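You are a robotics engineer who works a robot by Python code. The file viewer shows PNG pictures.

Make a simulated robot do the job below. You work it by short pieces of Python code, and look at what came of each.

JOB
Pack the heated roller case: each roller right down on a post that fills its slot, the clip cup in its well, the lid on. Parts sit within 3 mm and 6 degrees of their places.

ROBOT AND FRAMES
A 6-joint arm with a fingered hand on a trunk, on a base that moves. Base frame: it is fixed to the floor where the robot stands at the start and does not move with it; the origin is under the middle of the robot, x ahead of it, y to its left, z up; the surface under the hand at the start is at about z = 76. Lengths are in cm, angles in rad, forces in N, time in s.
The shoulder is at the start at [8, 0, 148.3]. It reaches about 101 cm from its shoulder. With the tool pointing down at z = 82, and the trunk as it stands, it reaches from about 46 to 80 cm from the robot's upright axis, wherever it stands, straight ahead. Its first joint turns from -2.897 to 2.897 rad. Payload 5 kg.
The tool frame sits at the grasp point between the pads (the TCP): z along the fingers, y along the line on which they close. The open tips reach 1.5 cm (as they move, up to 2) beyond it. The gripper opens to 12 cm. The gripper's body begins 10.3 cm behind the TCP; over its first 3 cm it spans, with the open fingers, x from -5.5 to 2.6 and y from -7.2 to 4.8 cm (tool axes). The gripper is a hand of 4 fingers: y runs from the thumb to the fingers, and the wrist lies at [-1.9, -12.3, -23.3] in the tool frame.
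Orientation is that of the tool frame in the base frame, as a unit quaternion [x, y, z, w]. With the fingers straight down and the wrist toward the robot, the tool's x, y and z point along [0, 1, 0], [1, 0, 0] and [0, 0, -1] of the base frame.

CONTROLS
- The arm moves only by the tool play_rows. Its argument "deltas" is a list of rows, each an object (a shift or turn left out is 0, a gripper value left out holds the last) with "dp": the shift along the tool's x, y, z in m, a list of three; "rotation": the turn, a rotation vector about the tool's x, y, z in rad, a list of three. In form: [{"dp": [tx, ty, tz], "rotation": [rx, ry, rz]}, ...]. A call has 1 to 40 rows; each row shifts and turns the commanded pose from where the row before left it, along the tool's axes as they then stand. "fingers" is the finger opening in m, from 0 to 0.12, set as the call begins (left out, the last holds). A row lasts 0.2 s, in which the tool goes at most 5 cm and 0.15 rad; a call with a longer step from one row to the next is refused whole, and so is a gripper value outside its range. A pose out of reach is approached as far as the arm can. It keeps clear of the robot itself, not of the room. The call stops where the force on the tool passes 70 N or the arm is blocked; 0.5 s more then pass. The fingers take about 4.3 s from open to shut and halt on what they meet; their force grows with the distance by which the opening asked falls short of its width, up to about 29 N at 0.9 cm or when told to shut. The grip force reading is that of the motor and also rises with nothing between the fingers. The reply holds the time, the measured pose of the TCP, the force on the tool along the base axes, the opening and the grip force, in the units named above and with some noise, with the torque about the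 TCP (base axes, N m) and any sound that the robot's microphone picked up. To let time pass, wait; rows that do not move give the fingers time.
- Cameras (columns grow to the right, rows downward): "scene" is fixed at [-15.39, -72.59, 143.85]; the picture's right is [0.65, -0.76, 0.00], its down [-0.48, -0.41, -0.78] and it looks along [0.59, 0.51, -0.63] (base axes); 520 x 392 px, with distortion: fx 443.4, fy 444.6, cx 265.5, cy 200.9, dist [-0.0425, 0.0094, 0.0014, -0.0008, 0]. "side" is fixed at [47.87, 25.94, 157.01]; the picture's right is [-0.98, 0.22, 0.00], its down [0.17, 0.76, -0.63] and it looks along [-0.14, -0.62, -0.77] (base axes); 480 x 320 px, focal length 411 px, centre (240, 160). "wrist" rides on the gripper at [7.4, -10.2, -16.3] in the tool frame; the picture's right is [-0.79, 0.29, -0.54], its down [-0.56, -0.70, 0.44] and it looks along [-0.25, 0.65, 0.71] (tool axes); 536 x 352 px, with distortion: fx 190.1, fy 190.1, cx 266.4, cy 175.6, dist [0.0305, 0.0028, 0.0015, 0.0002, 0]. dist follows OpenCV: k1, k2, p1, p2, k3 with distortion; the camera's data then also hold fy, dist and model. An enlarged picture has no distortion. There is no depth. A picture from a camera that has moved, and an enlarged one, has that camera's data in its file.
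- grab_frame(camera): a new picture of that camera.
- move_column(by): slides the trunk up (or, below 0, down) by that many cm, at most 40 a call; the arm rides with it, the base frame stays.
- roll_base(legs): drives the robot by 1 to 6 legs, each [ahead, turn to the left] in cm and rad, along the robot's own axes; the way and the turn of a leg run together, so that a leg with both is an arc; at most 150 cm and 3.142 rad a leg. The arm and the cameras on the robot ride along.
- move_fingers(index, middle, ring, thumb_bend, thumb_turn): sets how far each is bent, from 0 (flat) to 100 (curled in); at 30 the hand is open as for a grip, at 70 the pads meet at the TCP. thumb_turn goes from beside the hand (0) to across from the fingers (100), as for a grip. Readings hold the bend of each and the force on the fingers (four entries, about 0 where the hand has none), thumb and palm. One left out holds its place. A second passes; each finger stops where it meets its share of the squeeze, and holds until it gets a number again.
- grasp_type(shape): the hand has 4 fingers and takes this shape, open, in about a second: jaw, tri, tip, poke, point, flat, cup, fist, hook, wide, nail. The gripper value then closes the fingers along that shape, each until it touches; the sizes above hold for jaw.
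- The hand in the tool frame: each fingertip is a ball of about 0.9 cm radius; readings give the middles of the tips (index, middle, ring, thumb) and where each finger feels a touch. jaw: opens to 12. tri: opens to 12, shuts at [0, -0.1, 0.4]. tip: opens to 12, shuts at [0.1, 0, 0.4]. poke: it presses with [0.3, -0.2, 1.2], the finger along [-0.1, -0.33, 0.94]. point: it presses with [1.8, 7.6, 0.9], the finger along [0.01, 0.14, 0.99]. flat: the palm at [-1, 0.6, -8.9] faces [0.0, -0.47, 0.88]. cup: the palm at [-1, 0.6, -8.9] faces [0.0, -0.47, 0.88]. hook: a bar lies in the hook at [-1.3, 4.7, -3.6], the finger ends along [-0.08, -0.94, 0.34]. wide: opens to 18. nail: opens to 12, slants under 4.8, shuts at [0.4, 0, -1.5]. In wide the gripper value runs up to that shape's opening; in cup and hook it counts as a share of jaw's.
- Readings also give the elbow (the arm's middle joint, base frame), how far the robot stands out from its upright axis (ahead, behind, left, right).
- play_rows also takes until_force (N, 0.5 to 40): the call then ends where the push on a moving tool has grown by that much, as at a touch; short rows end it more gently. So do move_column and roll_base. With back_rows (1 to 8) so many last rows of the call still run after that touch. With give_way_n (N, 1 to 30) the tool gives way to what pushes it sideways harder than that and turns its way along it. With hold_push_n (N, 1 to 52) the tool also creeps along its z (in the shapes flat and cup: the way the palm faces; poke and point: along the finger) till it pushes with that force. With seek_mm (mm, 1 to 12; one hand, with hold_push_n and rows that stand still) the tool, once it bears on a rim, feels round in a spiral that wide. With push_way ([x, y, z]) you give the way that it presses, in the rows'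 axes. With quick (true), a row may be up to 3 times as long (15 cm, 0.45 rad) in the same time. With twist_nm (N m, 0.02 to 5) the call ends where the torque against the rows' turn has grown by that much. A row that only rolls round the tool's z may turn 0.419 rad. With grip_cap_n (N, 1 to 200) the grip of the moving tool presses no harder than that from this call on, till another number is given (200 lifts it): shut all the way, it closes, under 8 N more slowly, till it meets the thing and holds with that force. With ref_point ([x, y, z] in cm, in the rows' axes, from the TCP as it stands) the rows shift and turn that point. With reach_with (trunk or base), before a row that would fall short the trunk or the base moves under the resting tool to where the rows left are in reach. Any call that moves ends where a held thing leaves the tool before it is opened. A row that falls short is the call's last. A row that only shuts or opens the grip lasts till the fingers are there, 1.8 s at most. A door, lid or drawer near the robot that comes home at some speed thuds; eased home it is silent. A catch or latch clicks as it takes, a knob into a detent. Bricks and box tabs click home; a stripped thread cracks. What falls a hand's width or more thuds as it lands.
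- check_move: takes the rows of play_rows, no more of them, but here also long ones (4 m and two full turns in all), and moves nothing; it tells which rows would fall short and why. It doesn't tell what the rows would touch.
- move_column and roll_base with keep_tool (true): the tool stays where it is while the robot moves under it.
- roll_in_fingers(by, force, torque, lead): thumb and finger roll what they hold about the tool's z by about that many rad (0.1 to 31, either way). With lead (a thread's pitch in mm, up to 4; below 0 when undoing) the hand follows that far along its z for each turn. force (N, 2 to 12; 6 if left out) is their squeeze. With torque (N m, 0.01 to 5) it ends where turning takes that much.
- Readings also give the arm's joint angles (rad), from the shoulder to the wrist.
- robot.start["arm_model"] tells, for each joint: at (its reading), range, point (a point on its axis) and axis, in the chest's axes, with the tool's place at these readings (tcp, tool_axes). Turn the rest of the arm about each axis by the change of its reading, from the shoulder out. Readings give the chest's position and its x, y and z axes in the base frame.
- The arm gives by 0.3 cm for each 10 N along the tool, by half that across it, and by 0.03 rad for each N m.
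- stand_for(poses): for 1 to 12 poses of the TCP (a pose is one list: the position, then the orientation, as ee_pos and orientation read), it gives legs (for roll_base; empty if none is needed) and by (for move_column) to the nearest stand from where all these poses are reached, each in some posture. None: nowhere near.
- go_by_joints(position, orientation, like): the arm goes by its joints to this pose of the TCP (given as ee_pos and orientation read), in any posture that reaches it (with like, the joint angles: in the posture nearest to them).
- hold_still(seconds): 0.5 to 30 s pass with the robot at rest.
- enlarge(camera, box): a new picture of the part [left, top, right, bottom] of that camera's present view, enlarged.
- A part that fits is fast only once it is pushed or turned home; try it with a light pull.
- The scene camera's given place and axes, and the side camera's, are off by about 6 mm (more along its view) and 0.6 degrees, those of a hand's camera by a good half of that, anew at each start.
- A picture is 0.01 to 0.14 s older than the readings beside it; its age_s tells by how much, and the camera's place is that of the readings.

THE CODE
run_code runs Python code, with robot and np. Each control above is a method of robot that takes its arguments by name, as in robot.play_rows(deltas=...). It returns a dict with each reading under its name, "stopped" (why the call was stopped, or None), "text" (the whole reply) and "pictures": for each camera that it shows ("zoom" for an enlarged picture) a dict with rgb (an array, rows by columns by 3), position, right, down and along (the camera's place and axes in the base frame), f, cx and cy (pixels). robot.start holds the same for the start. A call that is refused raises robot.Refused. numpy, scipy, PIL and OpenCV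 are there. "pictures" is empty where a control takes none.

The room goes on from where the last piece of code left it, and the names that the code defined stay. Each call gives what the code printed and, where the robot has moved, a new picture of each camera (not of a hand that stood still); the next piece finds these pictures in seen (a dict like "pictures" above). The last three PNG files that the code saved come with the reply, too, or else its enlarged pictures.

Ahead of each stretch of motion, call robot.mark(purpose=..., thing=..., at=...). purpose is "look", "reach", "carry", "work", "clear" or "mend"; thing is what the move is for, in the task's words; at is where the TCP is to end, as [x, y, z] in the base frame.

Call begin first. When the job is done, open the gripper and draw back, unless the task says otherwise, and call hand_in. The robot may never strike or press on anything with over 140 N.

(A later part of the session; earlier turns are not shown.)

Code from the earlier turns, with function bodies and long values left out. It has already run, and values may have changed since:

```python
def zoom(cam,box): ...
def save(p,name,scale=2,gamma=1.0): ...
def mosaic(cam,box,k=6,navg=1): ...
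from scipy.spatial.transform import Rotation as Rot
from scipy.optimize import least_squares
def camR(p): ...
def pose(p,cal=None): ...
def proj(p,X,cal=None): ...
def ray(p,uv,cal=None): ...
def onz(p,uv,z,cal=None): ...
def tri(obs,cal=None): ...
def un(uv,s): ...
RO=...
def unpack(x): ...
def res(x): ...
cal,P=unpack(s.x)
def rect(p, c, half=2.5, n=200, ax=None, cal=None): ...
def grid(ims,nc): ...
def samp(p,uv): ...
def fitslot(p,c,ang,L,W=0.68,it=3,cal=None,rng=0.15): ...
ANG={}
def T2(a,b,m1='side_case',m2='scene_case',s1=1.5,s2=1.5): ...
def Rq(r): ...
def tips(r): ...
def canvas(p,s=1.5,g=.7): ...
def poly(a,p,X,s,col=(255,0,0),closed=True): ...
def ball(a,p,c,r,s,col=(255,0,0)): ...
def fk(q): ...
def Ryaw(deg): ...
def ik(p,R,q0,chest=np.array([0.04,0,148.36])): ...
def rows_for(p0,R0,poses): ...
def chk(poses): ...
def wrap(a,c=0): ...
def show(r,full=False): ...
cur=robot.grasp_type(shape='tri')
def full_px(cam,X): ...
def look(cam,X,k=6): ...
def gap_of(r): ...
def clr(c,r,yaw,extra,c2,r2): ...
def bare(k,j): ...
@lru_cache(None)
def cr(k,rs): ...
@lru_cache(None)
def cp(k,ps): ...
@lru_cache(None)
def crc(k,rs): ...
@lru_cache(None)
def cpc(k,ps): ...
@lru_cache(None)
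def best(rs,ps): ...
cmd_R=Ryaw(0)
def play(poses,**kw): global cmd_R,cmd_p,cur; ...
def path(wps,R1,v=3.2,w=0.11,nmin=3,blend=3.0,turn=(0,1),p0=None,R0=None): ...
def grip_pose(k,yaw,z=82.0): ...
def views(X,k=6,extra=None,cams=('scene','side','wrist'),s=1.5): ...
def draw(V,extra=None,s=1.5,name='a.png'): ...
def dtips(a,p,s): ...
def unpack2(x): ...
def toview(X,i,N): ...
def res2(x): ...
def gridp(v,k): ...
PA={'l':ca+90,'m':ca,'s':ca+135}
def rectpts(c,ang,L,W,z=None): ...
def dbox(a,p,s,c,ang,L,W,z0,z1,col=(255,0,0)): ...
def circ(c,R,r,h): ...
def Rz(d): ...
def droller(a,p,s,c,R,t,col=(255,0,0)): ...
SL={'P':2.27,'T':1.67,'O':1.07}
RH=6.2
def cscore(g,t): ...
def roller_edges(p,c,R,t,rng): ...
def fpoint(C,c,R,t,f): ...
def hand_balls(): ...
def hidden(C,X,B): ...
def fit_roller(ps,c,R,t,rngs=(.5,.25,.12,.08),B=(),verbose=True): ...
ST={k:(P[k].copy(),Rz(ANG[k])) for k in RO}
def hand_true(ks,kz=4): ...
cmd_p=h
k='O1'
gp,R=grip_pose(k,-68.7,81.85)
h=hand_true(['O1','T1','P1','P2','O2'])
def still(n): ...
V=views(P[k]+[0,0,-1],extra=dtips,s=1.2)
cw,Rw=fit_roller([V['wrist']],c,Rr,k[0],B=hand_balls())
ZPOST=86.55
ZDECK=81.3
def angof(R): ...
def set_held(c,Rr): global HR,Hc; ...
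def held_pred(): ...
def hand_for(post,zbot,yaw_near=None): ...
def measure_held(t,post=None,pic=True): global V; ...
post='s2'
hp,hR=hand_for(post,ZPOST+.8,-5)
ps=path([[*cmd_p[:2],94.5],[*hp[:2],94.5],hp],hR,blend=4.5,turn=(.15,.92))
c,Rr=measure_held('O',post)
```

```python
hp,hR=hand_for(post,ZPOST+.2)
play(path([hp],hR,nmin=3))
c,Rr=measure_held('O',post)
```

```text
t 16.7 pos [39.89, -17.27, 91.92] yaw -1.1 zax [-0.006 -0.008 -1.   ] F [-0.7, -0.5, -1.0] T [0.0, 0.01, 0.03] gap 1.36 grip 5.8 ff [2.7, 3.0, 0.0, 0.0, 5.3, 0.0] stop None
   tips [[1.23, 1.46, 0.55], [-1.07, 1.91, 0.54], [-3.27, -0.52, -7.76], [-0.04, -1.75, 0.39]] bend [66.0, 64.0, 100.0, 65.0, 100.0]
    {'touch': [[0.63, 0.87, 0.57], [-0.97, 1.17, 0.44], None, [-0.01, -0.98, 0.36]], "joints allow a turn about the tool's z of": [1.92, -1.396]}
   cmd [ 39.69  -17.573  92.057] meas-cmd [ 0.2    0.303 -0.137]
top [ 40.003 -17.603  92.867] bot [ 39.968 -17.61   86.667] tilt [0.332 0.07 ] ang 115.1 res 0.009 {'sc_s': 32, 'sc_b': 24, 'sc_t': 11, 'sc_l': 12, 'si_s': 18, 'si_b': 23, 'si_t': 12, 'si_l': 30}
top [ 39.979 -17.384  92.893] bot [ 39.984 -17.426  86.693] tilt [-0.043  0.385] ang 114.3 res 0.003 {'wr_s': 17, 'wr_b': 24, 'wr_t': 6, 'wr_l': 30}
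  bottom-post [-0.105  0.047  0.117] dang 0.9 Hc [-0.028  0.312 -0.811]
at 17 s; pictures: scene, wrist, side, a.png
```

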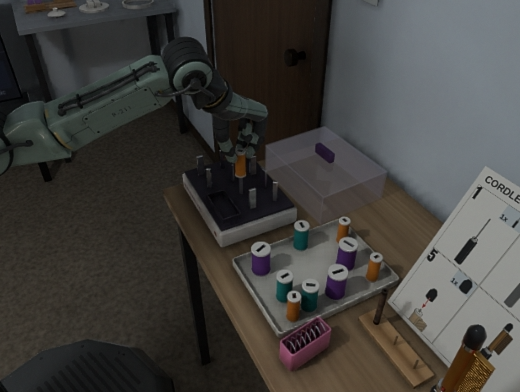

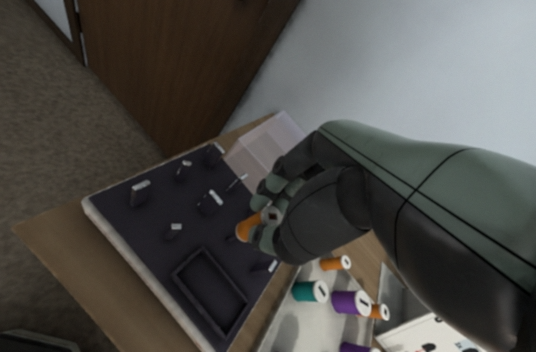

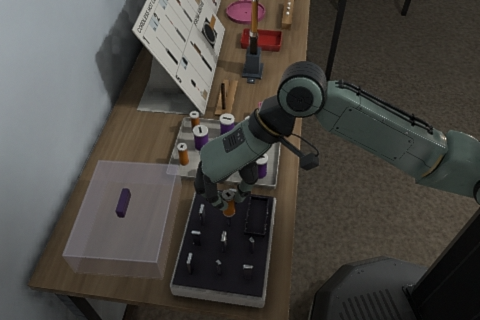

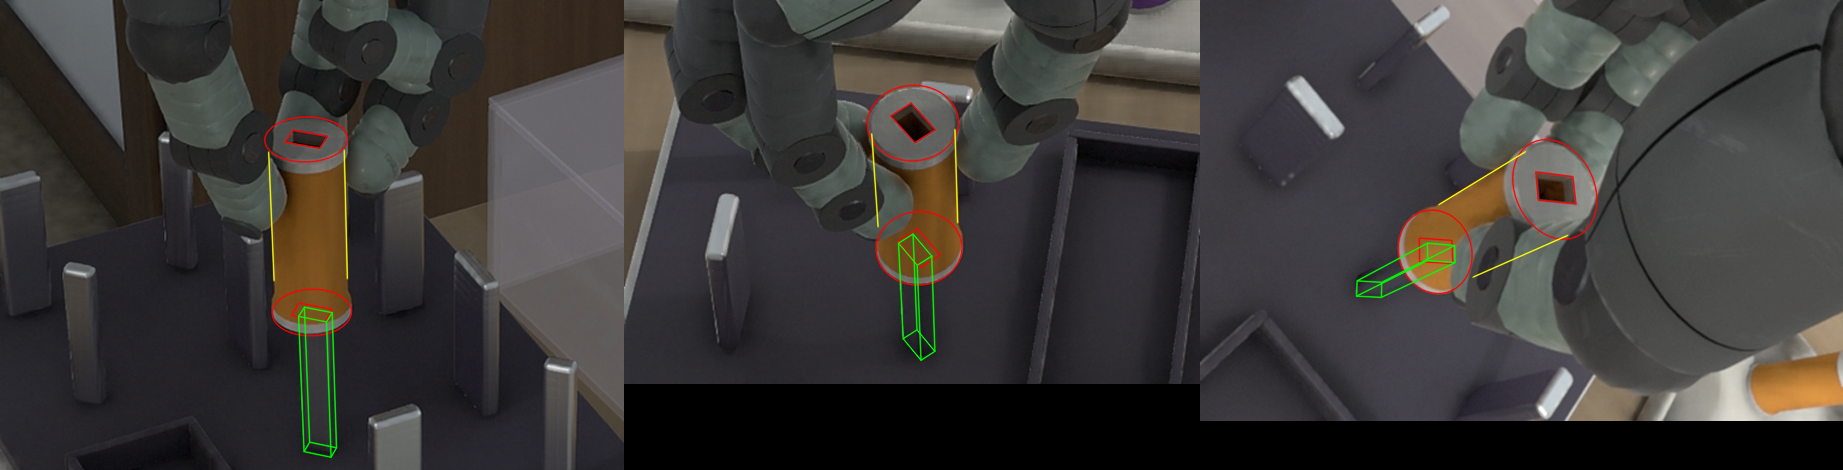

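```python
def insert(post,zend=ZDECK-.05,gain=.8,uf=3.0):
    c,Rr=held_pred();zb=c[2]-RH
    hp,hR=hand_for(post,zb);hp=cmd_p+gain*(hp-cmd_p);hR=Rot.from_rotvec(gain*Rot.from_matrix(hR@cmd_R.T).as_rotvec()).as_matrix()@cmd_R
    z1=min(zb-.03,ZPOST+.15)
    zs=[z1,z1-.2,z1-.5]+list(np.linspace(z1-.95,zend+.2,10))+[zend]
    return play([(hp+[0,0,z-zb],hR) for z in zs],until_force=uf)
insert(post)
c,Rr=measure_held('O',post)
```

```text
t 19.7 pos [40.04, -17.4, 86.61] yaw -2.1 zax [-0.001 -0.001 -1.   ] F [-0.5, 0.3, 2.5] T [0.03, 0.06, 0.0] gap 1.36 grip 6.3 ff [2.8, 2.8, 0.0, 0.0, 5.9, 0.0] stop None
   tips [[1.22, 1.32, 0.43], [-1.09, 1.77, 0.51], [-3.27, -0.52, -7.76], [-0.04, -1.75, 0.39]] bend [67.0, 64.0, 100.0, 65.0, 100.0]
    {'touch': [[0.62, 0.91, 0.46], [-0.79, 1.2, 0.5], None, [0.02, -1.06, 0.43]], "joints allow a turn about the tool's z of": [2.269, -1.745]}
   cmd [ 39.75  -17.612  86.638] meas-cmd [ 0.29   0.212 -0.028]
top [ 40.13  -17.643  87.602] bot [ 40.101 -17.63   81.402] tilt [ 0.268 -0.115] ang 113.6 res 0.008 {'sc_s': 28, 'sc_b': 24, 'sc_t': 11, 'sc_l': 10, 'si_s': 17, 'si_b': 21, 'si_t': 9, 'si_l': 30}
top [ 40.028 -17.523  87.568] bot [ 40.061 -17.563  81.368] tilt [-0.302  0.361] ang 113.4 res 0.004 {'wr_s': 14, 'wr_b': 24, 'wr_t': 6, 'wr_l': 30}
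  bottom-post [ 0.028  0.026 -5.148] dang -0.0 Hc [-0.023  0.384 -0.963]
at 20 s; pictures: scene, wrist, side, a.png
```

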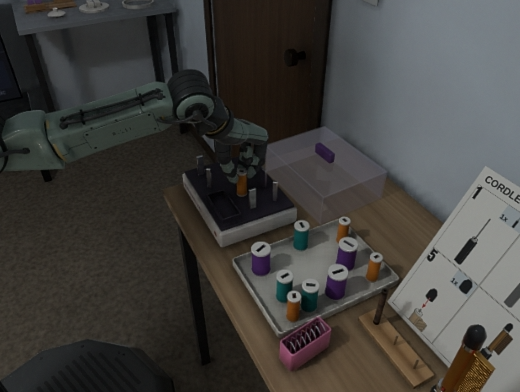

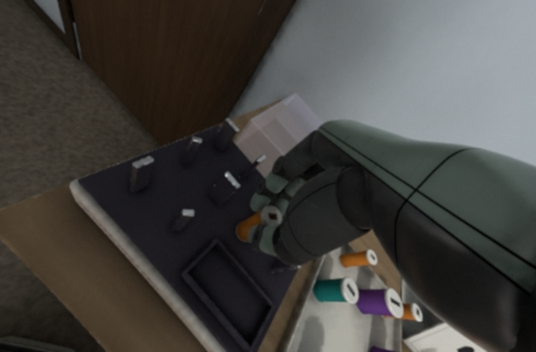

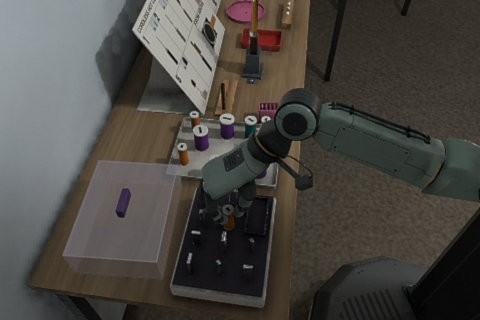

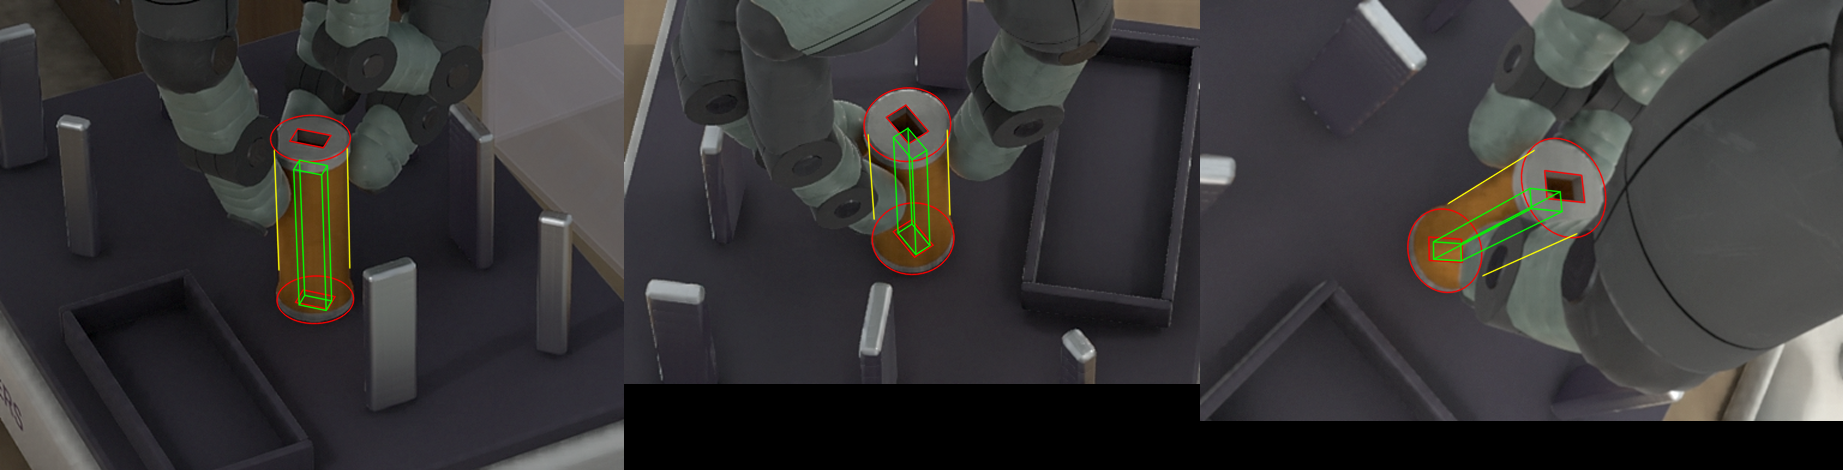

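```python
ZDECK=81.38
OPEN={'O':0.032,'T':0.039,'P':0.046}
DONE={}
def chkp(ps):
    r=robot.check_move(deltas=rows_for(cmd_p,cmd_R,ps))
    assert 'every row' in r['text'],r['text']
NAME={'O':'small roller','T':'medium roller','P':'large roller'}
def release_and_reach(kold,post,k,yaw,rel=None):
    robot.mark(purpose='clear',thing=NAME[kold[0]],at=(cmd_p+[0,0,4]).tolist())
    rel=rel or OPEN[kold[0]]-.003
    play(still(1),fingers=rel)
    DONE[kold]=post;ST[kold]=(np.array([*P[post][:2],ZDECK+RH]),Rz(PA[post[0]]))
    gp,R=grip_pose(k,yaw,81.85)
    if abs(rel-OPEN[k[0]])>.0035:
        play(path([cmd_p+[0,0,3.2]],cmd_R,v=1.6,nmin=3))
    robot.mark(purpose='reach',thing=NAME[k[0]],at=gp.tolist())
    ps=path([[*cmd_p[:2],92],[*gp[:2],91],[*gp[:2],84.8]],R,blend=3,turn=(.12,.88));chkp(ps)
    play(ps,fingers=OPEN[k[0]])
    return check_pick(k,kold)
def check_pick(k,kold=None):
    global V
    V=views(P[k]+[0,0,0],extra=dtips,s=1.0)
    print('expected',P[k],ANG[k]);c,Rr=fit_roller([V['scene'],V['side']],P[k],Rz(ANG[k]),k[0],B=hand_balls())
    if kold:
        print('placed',kold,ST[kold][0],PA[DONE[kold][0]]);ST[kold]=fit_roller([look(cm,ST[kold][0]-[0,0,3]) for cm in('scene','side')],*ST[kold],kold[0],rngs=(.25,.12,.08))
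    ks=sorted([j for j in ST if j not in DONE],key=lambda j:np.linalg.norm(ST[j][0]-P[k]))[:5]
    return hand_true(ks)
k='O4';yaw=-8
h=release_and_reach('O1','s2',k,yaw,rel=0.032)
```

```text
t 21.2 pos [40.1, -17.43, 86.62] yaw -2.1 zax [-0.001 -0.001 -1.   ] F [1.1, -0.7, 0.2] T [-0.01, -0.03, -0.03] gap 3.06 grip 0.1 ff [0.0, 0.0, 0.0, 0.1, 0.1, 0.0] stop None
   tips [[1.24, 2.56, 0.52], [-1.07, 2.62, 0.5], [-3.3, -0.78, -6.71], [-0.03, -2.55, 0.39]] bend [59.0, 59.0, 96.0, 60.0, 100.0]
    {'mean force': [0.22, 0.39, 0.88], "joints allow a turn about the tool's z of": [2.269, -1.745]}
   cmd [ 39.75  -17.612  86.638] meas-cmd [ 0.35   0.182 -0.018]
t 24.9 pos [42.26, -50.65, 84.87] yaw -7.9 zax [-0.006 -0.002 -1.   ] F [-1.0, 0.1, -0.1] T [-0.03, -0.03, -0.01] gap 3.04 grip 0.0 ff [0.0, 0.0, 0.0, 0.0, 0.0, 0.0] stop None
   tips [[1.24, 2.56, 0.52], [-1.1, 2.49, 0.51], [-3.3, -0.84, -6.54], [-0.03, -2.55, 0.39]] bend [59.0, 59.0, 95.0, 60.0, 100.0]
    {"joints allow a turn about the tool's z of": [1.92, -0.175]}
   cmd [ 41.897 -50.835  84.8  ] meas-cmd [0.363 0.185 0.07 ]
expected [ 42.067 -50.859  82.691] -21.59850731529115
top [ 42.055 -50.865  82.684] bot [ 42.06  -50.856  76.484] tilt [-0.05  -0.081] ang -21.9 res 0.007 {'sc_s': 39, 'sc_b': 24, 'sc_t': 9, 'sc_l': 6, 'si_s': 40, 'si_t': 12, 'si_l': 30}
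placed O1 [ 40.073 -17.657  87.58 ] 113.40996906635046
top [ 40.123 -17.662  87.598] bot [ 40.12  -17.664  81.398] tilt [0.029 0.017] ang 113.1 res 0.006 {'sc_s': 48, 'sc_b': 24, 'sc_t': 13, 'sc_l': 14, 'si_s': 40, 'si_b': 22, 'si_t': 12, 'si_l': 30}
hand true [ 42.193 -50.753  85.039] true-meas [-0.067 -0.103  0.169  0.003  0.002 -0.002] true-cmd [0.295 0.082 0.239] {'O4': 88, 'P2': 113, 'P3': 98, 'O2': 108} res 0.008
at 25 s; pictures: scene, wrist, side, a.png
```

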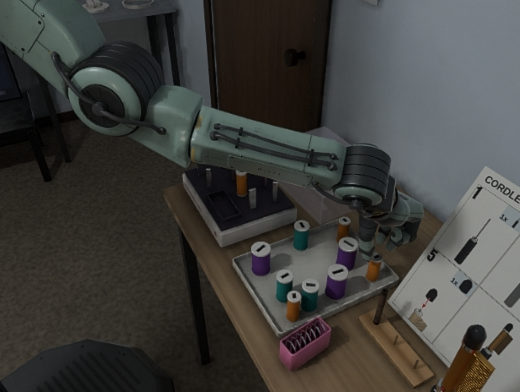

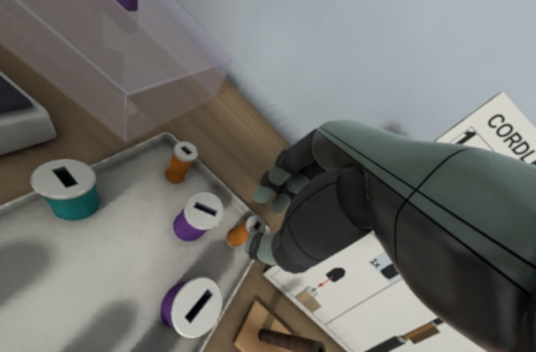

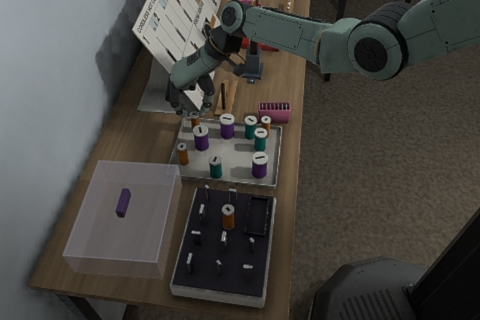

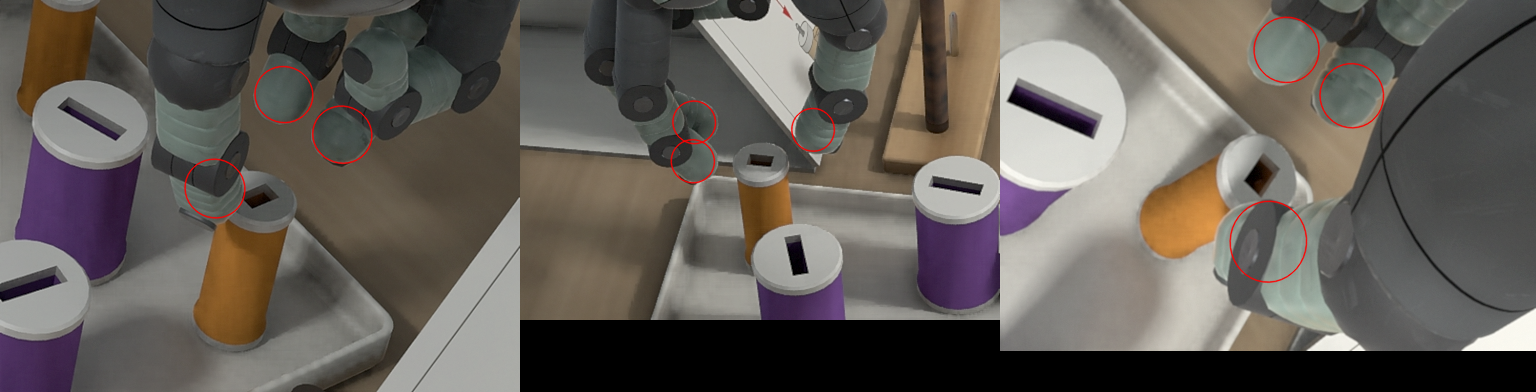

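```python
def grip_pose(k,yaw,z=81.85):
    R=Ryaw(yaw);p=P[k]-R[:,1]*0.08;p[2]=z;return p,R
def pick(k,yaw,h,cap=8):
    global cmd_p
    cmd_p=(h+np.array(cur['ee_pos']))/2
    gp,R=grip_pose(k,yaw);ps=path([gp],R,v=1.3);chkp(ps);play(ps)
    assert not cur['stopped'] and np.linalg.norm(cur['wrist_force'])<3
    play(still(1),fingers=0.0,grip_cap_n=cap)
    set_held(P[k],Rz(ANG[k]));ST.pop(k)
    return measure_held(k[0])
def carry(k,post,yaw):
    ff=cur['finger forces'];assert min(ff[0],ff[1])>.8 and ff[4]>2.5
    hp,hR=hand_for(post,ZPOST+.6,yaw)
    robot.mark(purpose='carry',thing=NAME[k[0]],at=hand_for(post,ZDECK,yaw)[0].tolist())
    ps=path([[*cmd_p[:2],95.5],[*hp[:2],95.5],hp],hR,blend=5,turn=(.15,.9));chkp(ps)
    play(ps)
    return measure_held(k[0],post)
c,Rr=pick(k,yaw,h)
assert np.degrees(np.linalg.norm(Rr[:2,2]))<5
post='s3';c,Rr=carry(k,post,-53)
```

```text
t 26.0 pos [41.92, -50.84, 81.78] yaw -7.9 zax [-0.005 -0.004 -1.   ] F [0.3, -0.7, -0.4] T [0.0, 0.02, 0.02] gap 3.04 grip 0.0 ff [0.0, 0.0, 0.0, 0.0, 0.1, 0.1] stop None
   tips [[1.24, 2.56, 0.52], [-1.1, 2.49, 0.51], [-3.3, -0.84, -6.54], [-0.03, -2.55, 0.39]] bend [59.0, 59.0, 95.0, 60.0, 100.0]
    {"joints allow a turn about the tool's z of": [1.745, 0.0]}
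   cmd [ 41.988 -50.847  81.85 ] meas-cmd [-0.068  0.007 -0.07 ]
t 27.5 pos [41.93, -50.82, 81.73] yaw -7.9 zax [-0.006 -0.002 -1.   ] F [0.7, -0.2, 0.3] T [0.02, 0.01, 0.02] gap 1.69 grip 8.3 ff [3.7, 3.8, 0.1, 0.0, 7.5, 0.0] stop None
   tips [[1.22, 1.59, 0.48], [-1.12, 1.76, 0.41], [-3.27, -0.78, -7.17], [-0.09, -1.62, 0.26]] bend [65.0, 64.0, 99.0, 65.0, 100.0]
    {'mean force': [0.07, -0.06, 0.25], 'touch': [[0.54, 1.22, 0.43], [-0.74, 1.11, 0.33], None, [-0.01, -0.97, 0.27]], "joints allow a turn about the tool's z of": [1.745, 0.0]}
   cmd [ 41.988 -50.847  81.85 ] meas-cmd [-0.058  0.027 -0.12 ]
top [ 42.097 -50.884  82.708] bot [ 42.032 -50.769  76.509] tilt [ 0.598 -1.066] ang -21.7 res 0.005 {'sc_s': 23, 'sc_b': 24, 'sc_t': 6, 'sc_l': 6, 'si_s': 13, 'si_t': 12, 'si_l': 28}
top [ 42.104 -50.752  82.726] bot [ 42.051 -50.687  76.527] tilt [ 0.49  -0.599] ang -21.3 res 0.005 {'wr_s': 21, 'wr_b': 24, 'wr_t': 7, 'wr_l': 30}
t 32.4 pos [36.85, -10.33, 92.21] yaw -53.4 zax [-0.009 -0.018 -1.   ] F [0.0, -0.3, -0.5] T [-0.01, 0.02, 0.0] gap 1.54 grip 5.9 ff [3.0, 2.8, 0.1, 0.1, 5.5, 0.0] stop None
   tips [[1.22, 1.59, 0.48], [-1.12, 1.76, 0.41], [-3.26, -0.46, -7.72], [0.12, -1.78, 0.39]] bend [65.0, 64.0, 100.0, 65.0, 100.0]
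    {'touch': [[0.7, 1.08, 0.48], [-0.65, 1.25, 0.4], None, [-0.05, -1.02, 0.41]], "joints allow a turn about the tool's z of": [0.873, -2.269]}
   cmd [ 36.929 -10.439  92.491] meas-cmd [-0.079  0.109 -0.281]
top [ 36.931 -10.492  93.312] bot [ 36.866 -10.639  87.114] tilt [0.603 1.353] ang -68.8 res 0.008 {'sc_s': 32, 'sc_b': 24, 'sc_t': 15, 'sc_l': 12, 'si_s': 15, 'si_b': 23, 'si_t': 9, 'si_l': 30}
top [ 37.087 -10.426  93.373] bot [ 37.01  -10.634  87.177] tilt [0.711 1.925] ang -68.0 res 0.005 {'wr_s': 21, 'wr_b': 24, 'wr_t': 7, 'wr_l': 30}
  bottom-post [-0.119 -0.114  0.564] dang -1.4 Hc [-0.044  0.055 -0.82 ]
at 32 s; pictures: scene, wrist, side, a.png
```

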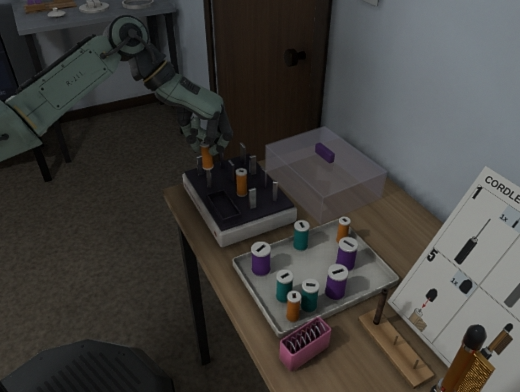

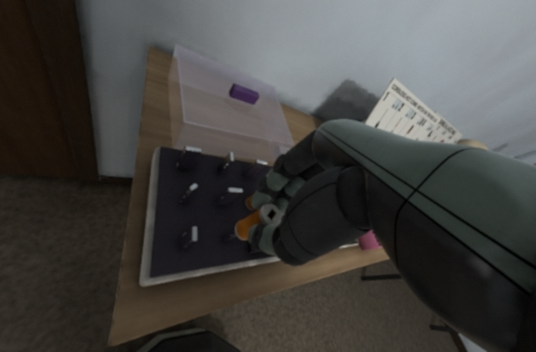

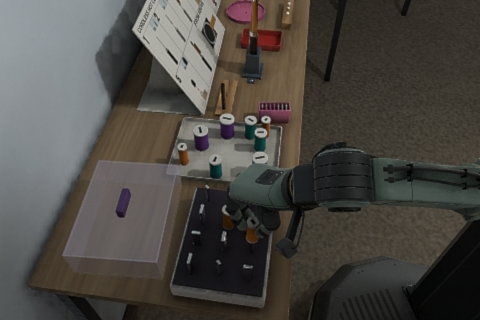

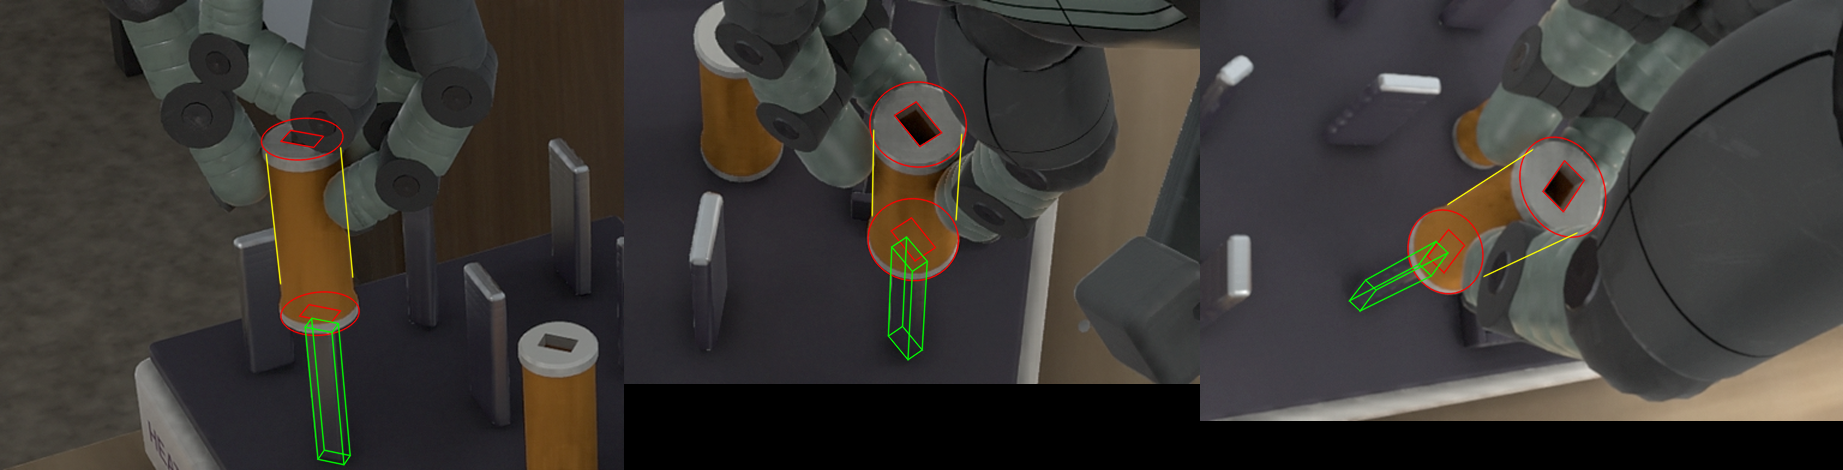

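```python
def insert(post,zend=None,gain=.9,uf=3.0):
    zend=ZDECK-.1 if zend is None else zend
    c,Rr=held_pred();zb=c[2]-RH
    hp,hR=hand_for(post,zb);rv=Rot.from_matrix(hR@cmd_R.T).as_rotvec()
    def at(f,z): return cmd_p+f*gain*(hp-cmd_p)+[0,0,z-zb],Rot.from_rotvec(f*gain*rv).as_matrix()@cmd_R
    z1=min(zb-.03,ZPOST+.25)
    zs=[z1,z1-.2,z1-.5]+list(np.linspace(z1-.95,zend+.2,10))+[zend]
    return play([at(.6,zb+.35*(z1-zb))]+[at(1,z) for z in zs],until_force=uf)
insert(post)
c,Rr=measure_held(k[0],post)
```

```text
t 36.2 pos [36.92, -10.46, 86.56] yaw -51.9 zax [ 0.002  0.001 -1.   ] F [0.0, -0.3, -0.5] T [0.02, 0.0, 0.01] gap 1.77 grip 7.1 ff [3.6, 3.3, 0.0, 0.0, 6.1, 0.0] stop stopped in row 15: the force on the tool changed by as much as was asked; the commanded pose now lies on the row's line, as far along as the tool got
   tips [[1.09, 1.64, 0.63], [-1.12, 1.76, 0.41], [-3.33, -0.49, -7.82], [-0.03, -1.83, 0.34]] bend [65.0, 64.0, 100.0, 64.0, 100.0]
    {'touch': [[0.61, 1.15, 0.57], [-0.67, 1.27, 0.38], None, [-0.17, -0.89, 0.32]], "joints allow a turn about the tool's z of": [1.047, -2.618], 'stopped in row 15': "the force on the tool changed by as much as was asked; the commanded pose now lies on the row's line, as far along as the tool got"}
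   cmd [ 36.92 -10.46  86.56] meas-cmd [0. 0. 0.]
top [ 36.965 -10.538  87.622] bot [ 36.965 -10.473  81.422] tilt [-0.007 -0.601] ang -66.3 res 0.009 {'sc_s': 30, 'sc_b': 22, 'sc_t': 11, 'sc_l': 6, 'si_s': 12, 'si_b': 22, 'si_t': 10, 'si_l': 30}
top [ 37.047 -10.349  87.474] bot [ 37.065 -10.317  81.275] tilt [-0.166 -0.295] ang -65.8 res 0.004 {'wr_s': 21, 'wr_b': 24, 'wr_t': 8, 'wr_l': 30}
  bottom-post [-0.019  0.051 -5.128] dang 0.8 Hc [-0.009  0.091 -1.062]
at 36 s; pictures: scene, wrist, side, a.png
```

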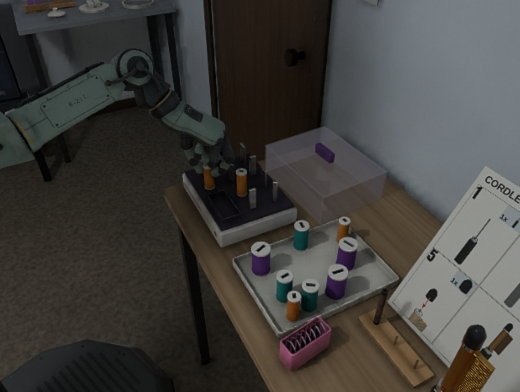

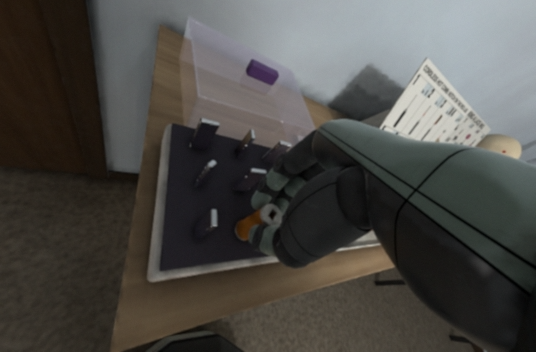

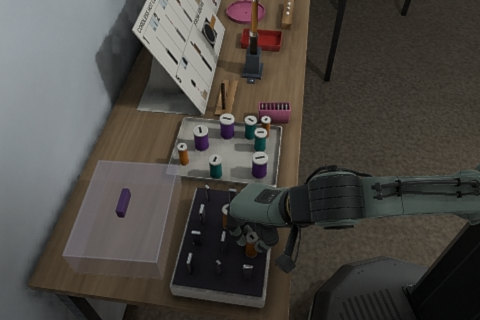

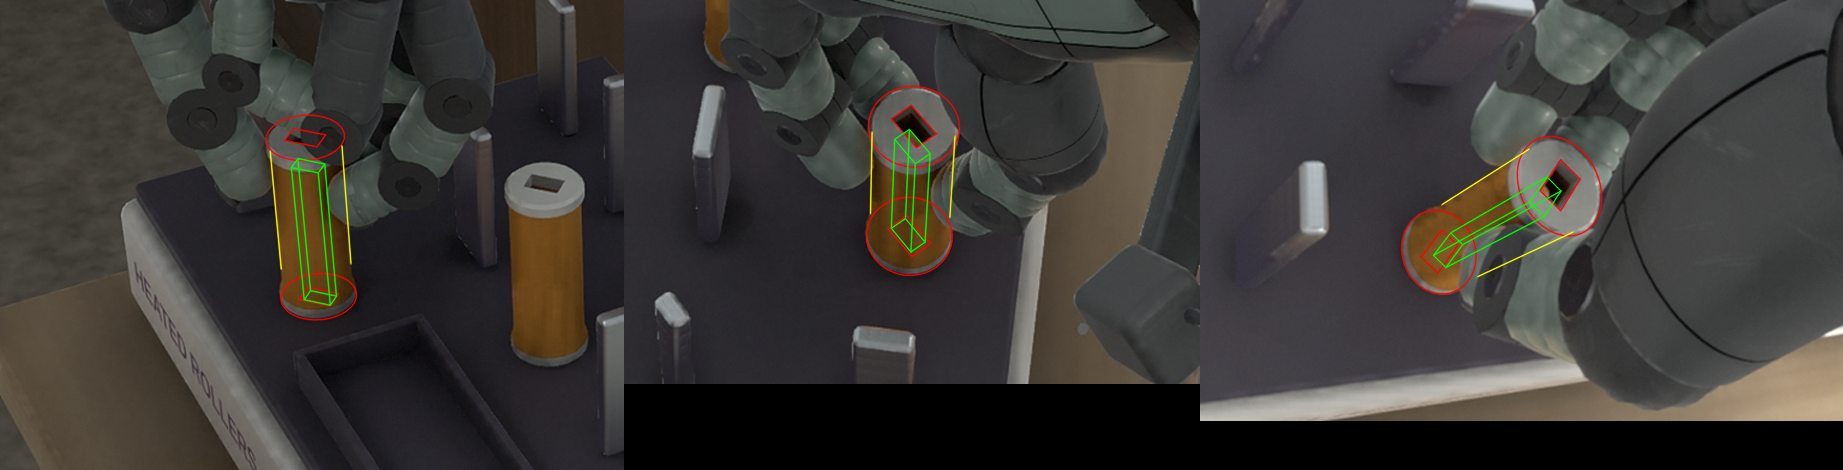

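```python
ZDECK=81.4
def release_and_reach(kold,post,k,yaw,rel=None,widen=True):
    robot.mark(purpose='clear',thing=NAME[kold[0]],at=cmd_p.tolist())
    rel=rel or OPEN[kold[0]]-.002
    play(still(1),fingers=rel)
    assert max(cur['finger forces'])<1
    DONE[kold]=post;ST[kold]=(np.array([*P[post][:2],ZDECK+RH]),Rz(PA[post[0]]))
    gp,R=grip_pose(k,yaw,81.85)
    robot.mark(purpose='reach',thing=NAME[k[0]],at=gp.tolist())
    ps=path([[*cmd_p[:2],92.5],[*gp[:2],91],[*gp[:2],84.8]],R,blend=3.2,turn=(.12,.88));chkp(ps)
    play(ps,**({'fingers':OPEN[k[0]]} if widen and OPEN[k[0]]>rel+.0025 else {}))
    return check_pick(k,kold)
def pick(k,yaw,h,cap=8):
    global cmd_p
    cmd_p=(h+np.array(cur['ee_pos']))/2
    gp,R=grip_pose(k,yaw);ps=path([gp],R,v=1.3);chkp(ps)
    play(ps,**({'fingers':OPEN[k[0]]} if abs(cur['finger_gap']/100-OPEN[k[0]])>.003 else {}))
    assert not cur['stopped'] and np.linalg.norm(cur['wrist_force'])<3
    play(still(1),fingers=0.0,grip_cap_n=cap)
    set_held(P[k],Rz(ANG[k]));ST.pop(k)
    c,Rr=measure_held(k[0])
    assert np.degrees(np.linalg.norm(Rr[:2,2]))<5
    set_held(c,Rz(angof(Rr)))
    return c,Rr
kold=k;k='P3';yaw=-71
h=release_and_reach(kold,post,k,yaw,rel=0.032)
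```

```text
t 37.7 pos [36.91, -10.45, 86.57] yaw -51.9 zax [ 0.002  0.001 -1.   ] F [0.2, -0.5, -0.4] T [-0.01, 0.03, 0.0] gap 3.13 grip 0.1 ff [0.0, 0.1, 0.0, 0.1, 0.0, 0.0] stop None
   tips [[1.2, 2.44, 0.46], [-1.07, 2.52, 0.39], [-3.29, -0.77, -6.56], [-0.15, -2.67, 0.37]] bend [59.0, 59.0, 96.0, 60.0, 100.0]
    {'mean force': [-0.17, -0.07, -0.07], "joints allow a turn about the tool's z of": [1.047, -2.618]}
   cmd [ 36.92 -10.46  86.56] meas-cmd [-0.01  0.01  0.01]
t 42.0 pos [34.06, -47.44, 84.75] yaw -71.1 zax [ 0.  0. -1.] F [-0.2, -0.9, 0.7] T [0.01, 0.01, 0.02] gap 4.39 grip 0.1 ff [0.0, 0.0, 0.0, 0.1, 0.1, 0.0] stop None
   tips [[1.24, 3.23, 0.51], [-1.16, 3.28, 0.41], [-3.29, -0.77, -6.56], [0.01, -3.33, 0.46]] bend [55.0, 55.0, 95.0, 56.0, 100.0]
    {"joints allow a turn about the tool's z of": [1.396, -1.745]}
   cmd [ 34.146 -47.392  84.8  ] meas-cmd [-0.086 -0.048 -0.05 ]
expected [ 34.172 -47.467  82.691] -27.043899260141323
top [ 34.163 -47.474  82.688] bot [ 34.157 -47.483  76.488] tilt [0.053 0.082] ang -26.9 res 0.006 {'sc_s': 42, 'sc_b': 24, 'sc_t': 14, 'sc_l': 43, 'si_s': 32, 'si_b': 23, 'si_t': 10, 'si_l': 38}
placed O4 [ 36.985 -10.524  87.6  ] 113.40996906635046
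top [ 36.97  -10.494  87.622] bot [ 36.947 -10.508  81.422] tilt [0.213 0.125] ang 114.2 res 0.005 {'sc_s': 41, 'sc_b': 23, 'si_s': 38, 'si_b': 22, 'si_t': 12, 'si_l': 30}
hand true [ 33.803 -47.514  84.804] true-meas [-0.257 -0.074  0.054  0.002 -0.003  0.001] true-cmd [-0.343 -0.122  0.004] {'P3': 105, 'T3': 10, 'P2': 118, 'T2': 98, 'O3': 102} res 0.008
at 42 s; pictures: scene, wrist, side, a.png
```

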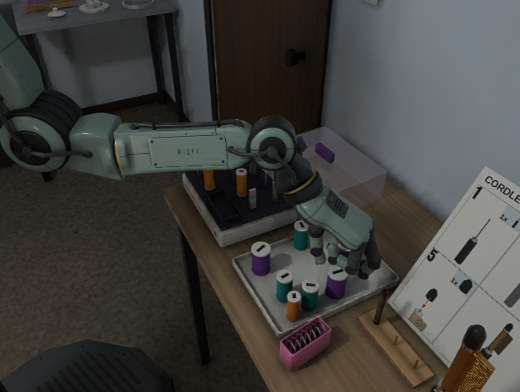

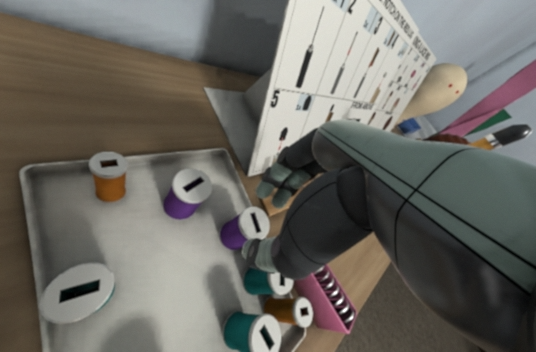

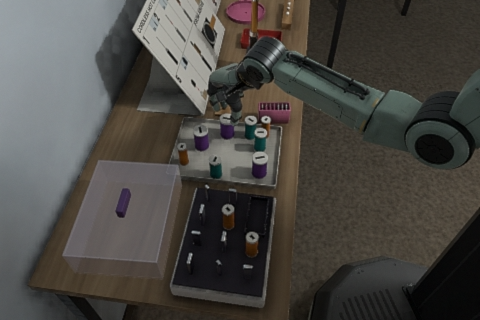

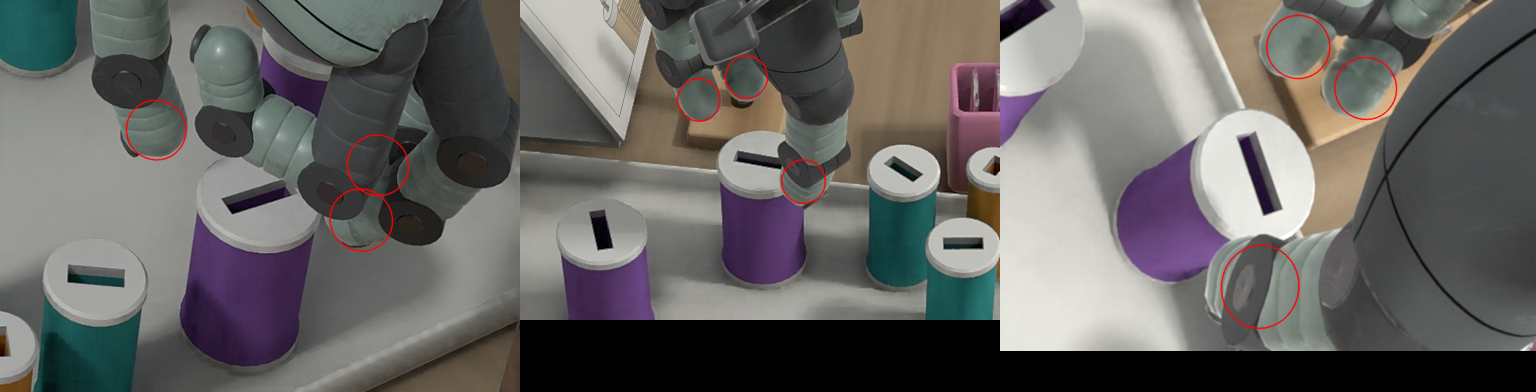

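```python
c,Rr=pick(k,yaw,h)
post='l2';c,Rr=carry(k,post,24)
```

```text
t 43.0 pos [34.31, -47.38, 81.78] yaw -71.1 zax [-0.002 -0.    -1.   ] F [1.0, -0.1, -0.4] T [-0.01, 0.0, -0.01] gap 4.39 grip 0.1 ff [0.0, 0.0, 0.0, 0.0, 0.0, 0.0] stop None
   tips [[1.24, 3.23, 0.51], [-1.16, 3.28, 0.41], [-3.29, -0.77, -6.56], [0.01, -3.33, 0.46]] bend [55.0, 55.0, 95.0, 56.0, 100.0]
    {"joints allow a turn about the tool's z of": [1.396, -1.745]}
   cmd [ 34.146 -47.392  81.85 ] meas-cmd [ 0.164  0.012 -0.07 ]
t 44.5 pos [34.27, -47.39, 81.77] yaw -71.1 zax [-0.002 -0.    -1.   ] F [-0.1, -0.7, -1.0] T [0.01, 0.01, -0.02] gap 3.03 grip 5.3 ff [1.9, 2.5, 0.1, 0.0, 4.6, 0.1] stop None
   tips [[1.11, 2.38, 0.5], [-1.16, 2.48, 0.53], [-3.34, -0.8, -7.23], [0.0, -2.56, 0.49]] bend [60.0, 59.0, 98.0, 60.0, 100.0]
    {'mean force': [0.05, -0.05, 0.04], 'touch': [[0.85, 1.81, 0.47], [-0.92, 1.95, 0.5], None, [-0.15, -1.63, 0.38]], "joints allow a turn about the tool's z of": [1.396, -1.745]}
   cmd [ 34.146 -47.392  81.85 ] meas-cmd [ 0.124  0.002 -0.08 ]
top [ 34.079 -47.414  82.709] bot [ 34.091 -47.413  76.509] tilt [-0.11  -0.008] ang -27.7 res 0.007 {'sc_s': 21, 'sc_b': 24, 'sc_t': 10, 'sc_l': 0, 'si_s': 21, 'si_b': 24, 'si_t': 7, 'si_l': 35}
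top [ 34.368 -47.426  82.592] bot [ 34.363 -47.409  76.392] tilt [ 0.043 -0.16 ] ang -27.9 res 0.005 {'wr_s': 19, 'wr_b': 21, 'wr_t': 8, 'wr_l': 49}
t 51.2 pos [42.26, -12.42, 92.46] yaw 25.3 zax [ 0.  0. -1.] F [0.5, 0.6, -0.8] T [0.01, 0.02, -0.02] gap 2.96 grip 8.2 ff [2.8, 4.2, 0.0, 0.0, 6.7, 0.1] stop None
   tips [[1.11, 2.38, 0.5], [-1.22, 2.61, 0.3], [-3.3, -0.58, -7.78], [0.0, -2.56, 0.49]] bend [60.0, 59.0, 100.0, 61.0, 100.0]
    {'touch': [[0.86, 1.87, 0.51], [-0.92, 1.96, 0.41], None, [-0.23, -1.67, 0.36]], "joints allow a turn about the tool's z of": [2.269, -1.047]}
   cmd [ 42.065 -12.483  92.491] meas-cmd [ 0.195  0.063 -0.031]
top [ 42.497 -12.386  93.366] bot [ 42.507 -12.56   87.169] tilt [-0.092  1.607] ang 68.7 res 0.005 {'sc_s': 27, 'sc_b': 24, 'sc_t': 8, 'sc_l': 32, 'si_s': 17, 'si_b': 18, 'si_t': 10, 'si_l': 50}
top [ 42.256 -12.351  93.282] bot [ 42.329 -12.537  87.085] tilt [-0.68   1.716] ang 69.1 res 0.003 {'wr_s': 20, 'wr_b': 20, 'wr_t': 9, 'wr_l': 50}
  bottom-post [ 0.411 -0.014  0.619] dang 0.7 Hc [-0.097  0.431 -0.875]
at 51 s; pictures: scene, wrist, side, a.png
```

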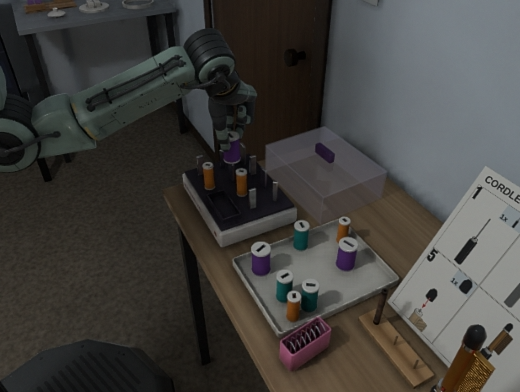

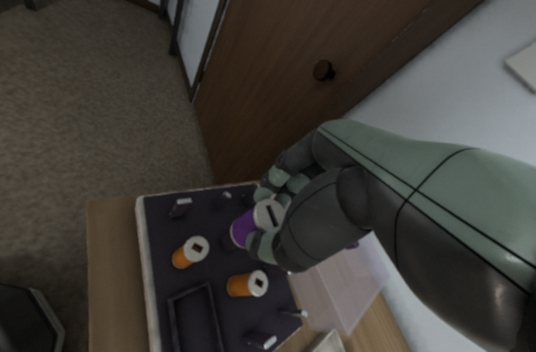

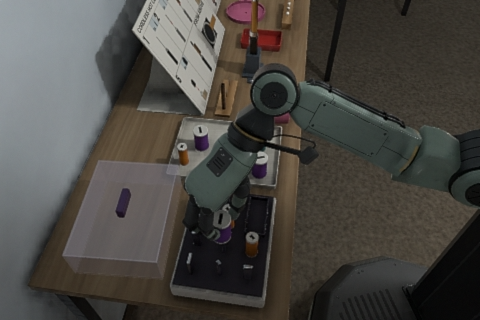

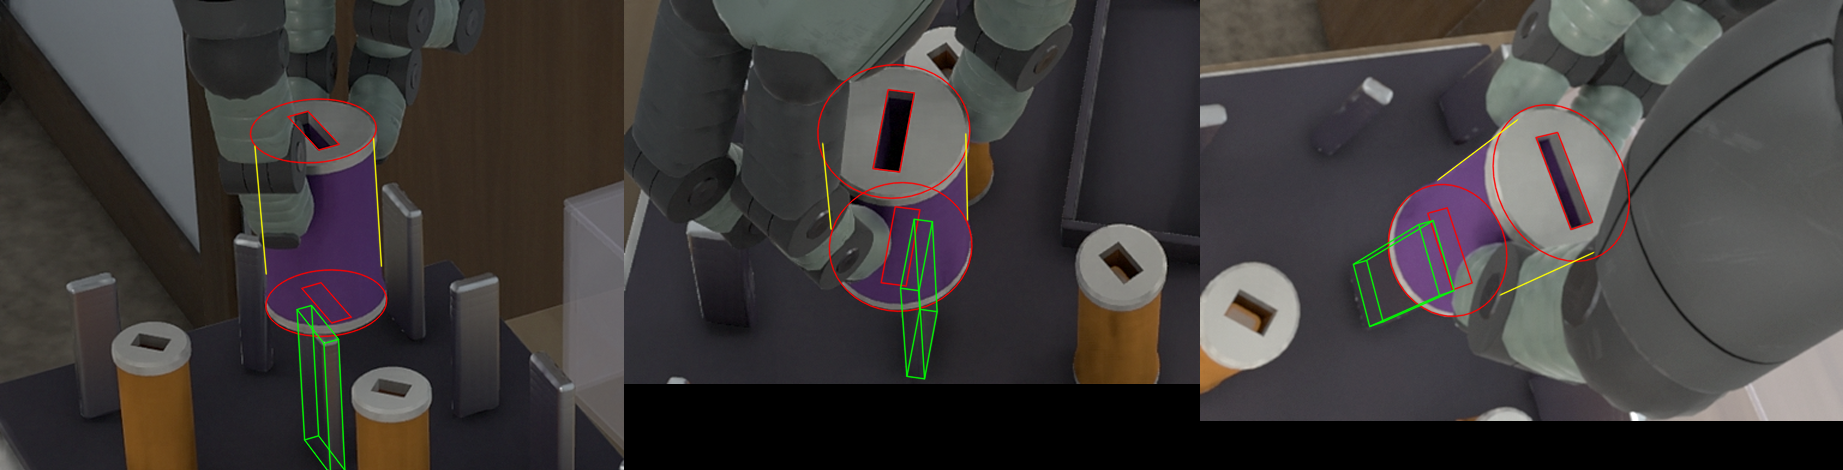

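```python
insert(post)
c,Rr=measure_held(k[0],post)
```

```text
t 54.7 pos [42.09, -12.55, 86.56] yaw 24.9 zax [-0.004  0.019 -1.   ] F [-0.6, 0.0, 1.7] T [0.03, -0.01, -0.03] gap 3.06 grip 4.9 ff [2.6, 3.1, 0.1, 0.0, 5.7, 0.0] stop None
   tips [[1.12, 2.32, 0.57], [-1.22, 2.61, 0.3], [-3.3, -0.58, -7.78], [0.0, -2.53, 0.31]] bend [60.0, 59.0, 100.0, 60.0, 100.0]
    {'touch': [[0.78, 1.74, 0.43], [-0.91, 1.94, 0.41], None, [-0.23, -1.84, 0.38]], "joints allow a turn about the tool's z of": [2.618, -1.396]}
   cmd [ 41.702 -12.6    86.624] meas-cmd [ 0.388  0.05  -0.064]
top [ 42.146 -12.528  87.598] bot [ 42.136 -12.541  81.398] tilt [0.094 0.116] ang 69.1 res 0.005 {'sc_s': 14, 'sc_b': 17, 'sc_t': 9, 'sc_l': 30, 'si_s': 18, 'si_b': 17, 'si_t': 11, 'si_l': 50}
top [ 41.899 -12.352  87.646] bot [ 41.924 -12.357  81.446] tilt [-0.232  0.053] ang 69.1 res 0.003 {'wr_s': 20, 'wr_b': 14, 'wr_t': 9, 'wr_l': 49}
  bottom-post [ 0.041  0.006 -5.152] dang 0.7 Hc [-0.097  0.443 -0.973]
at 55 s; pictures: scene, wrist, side, a.png
```

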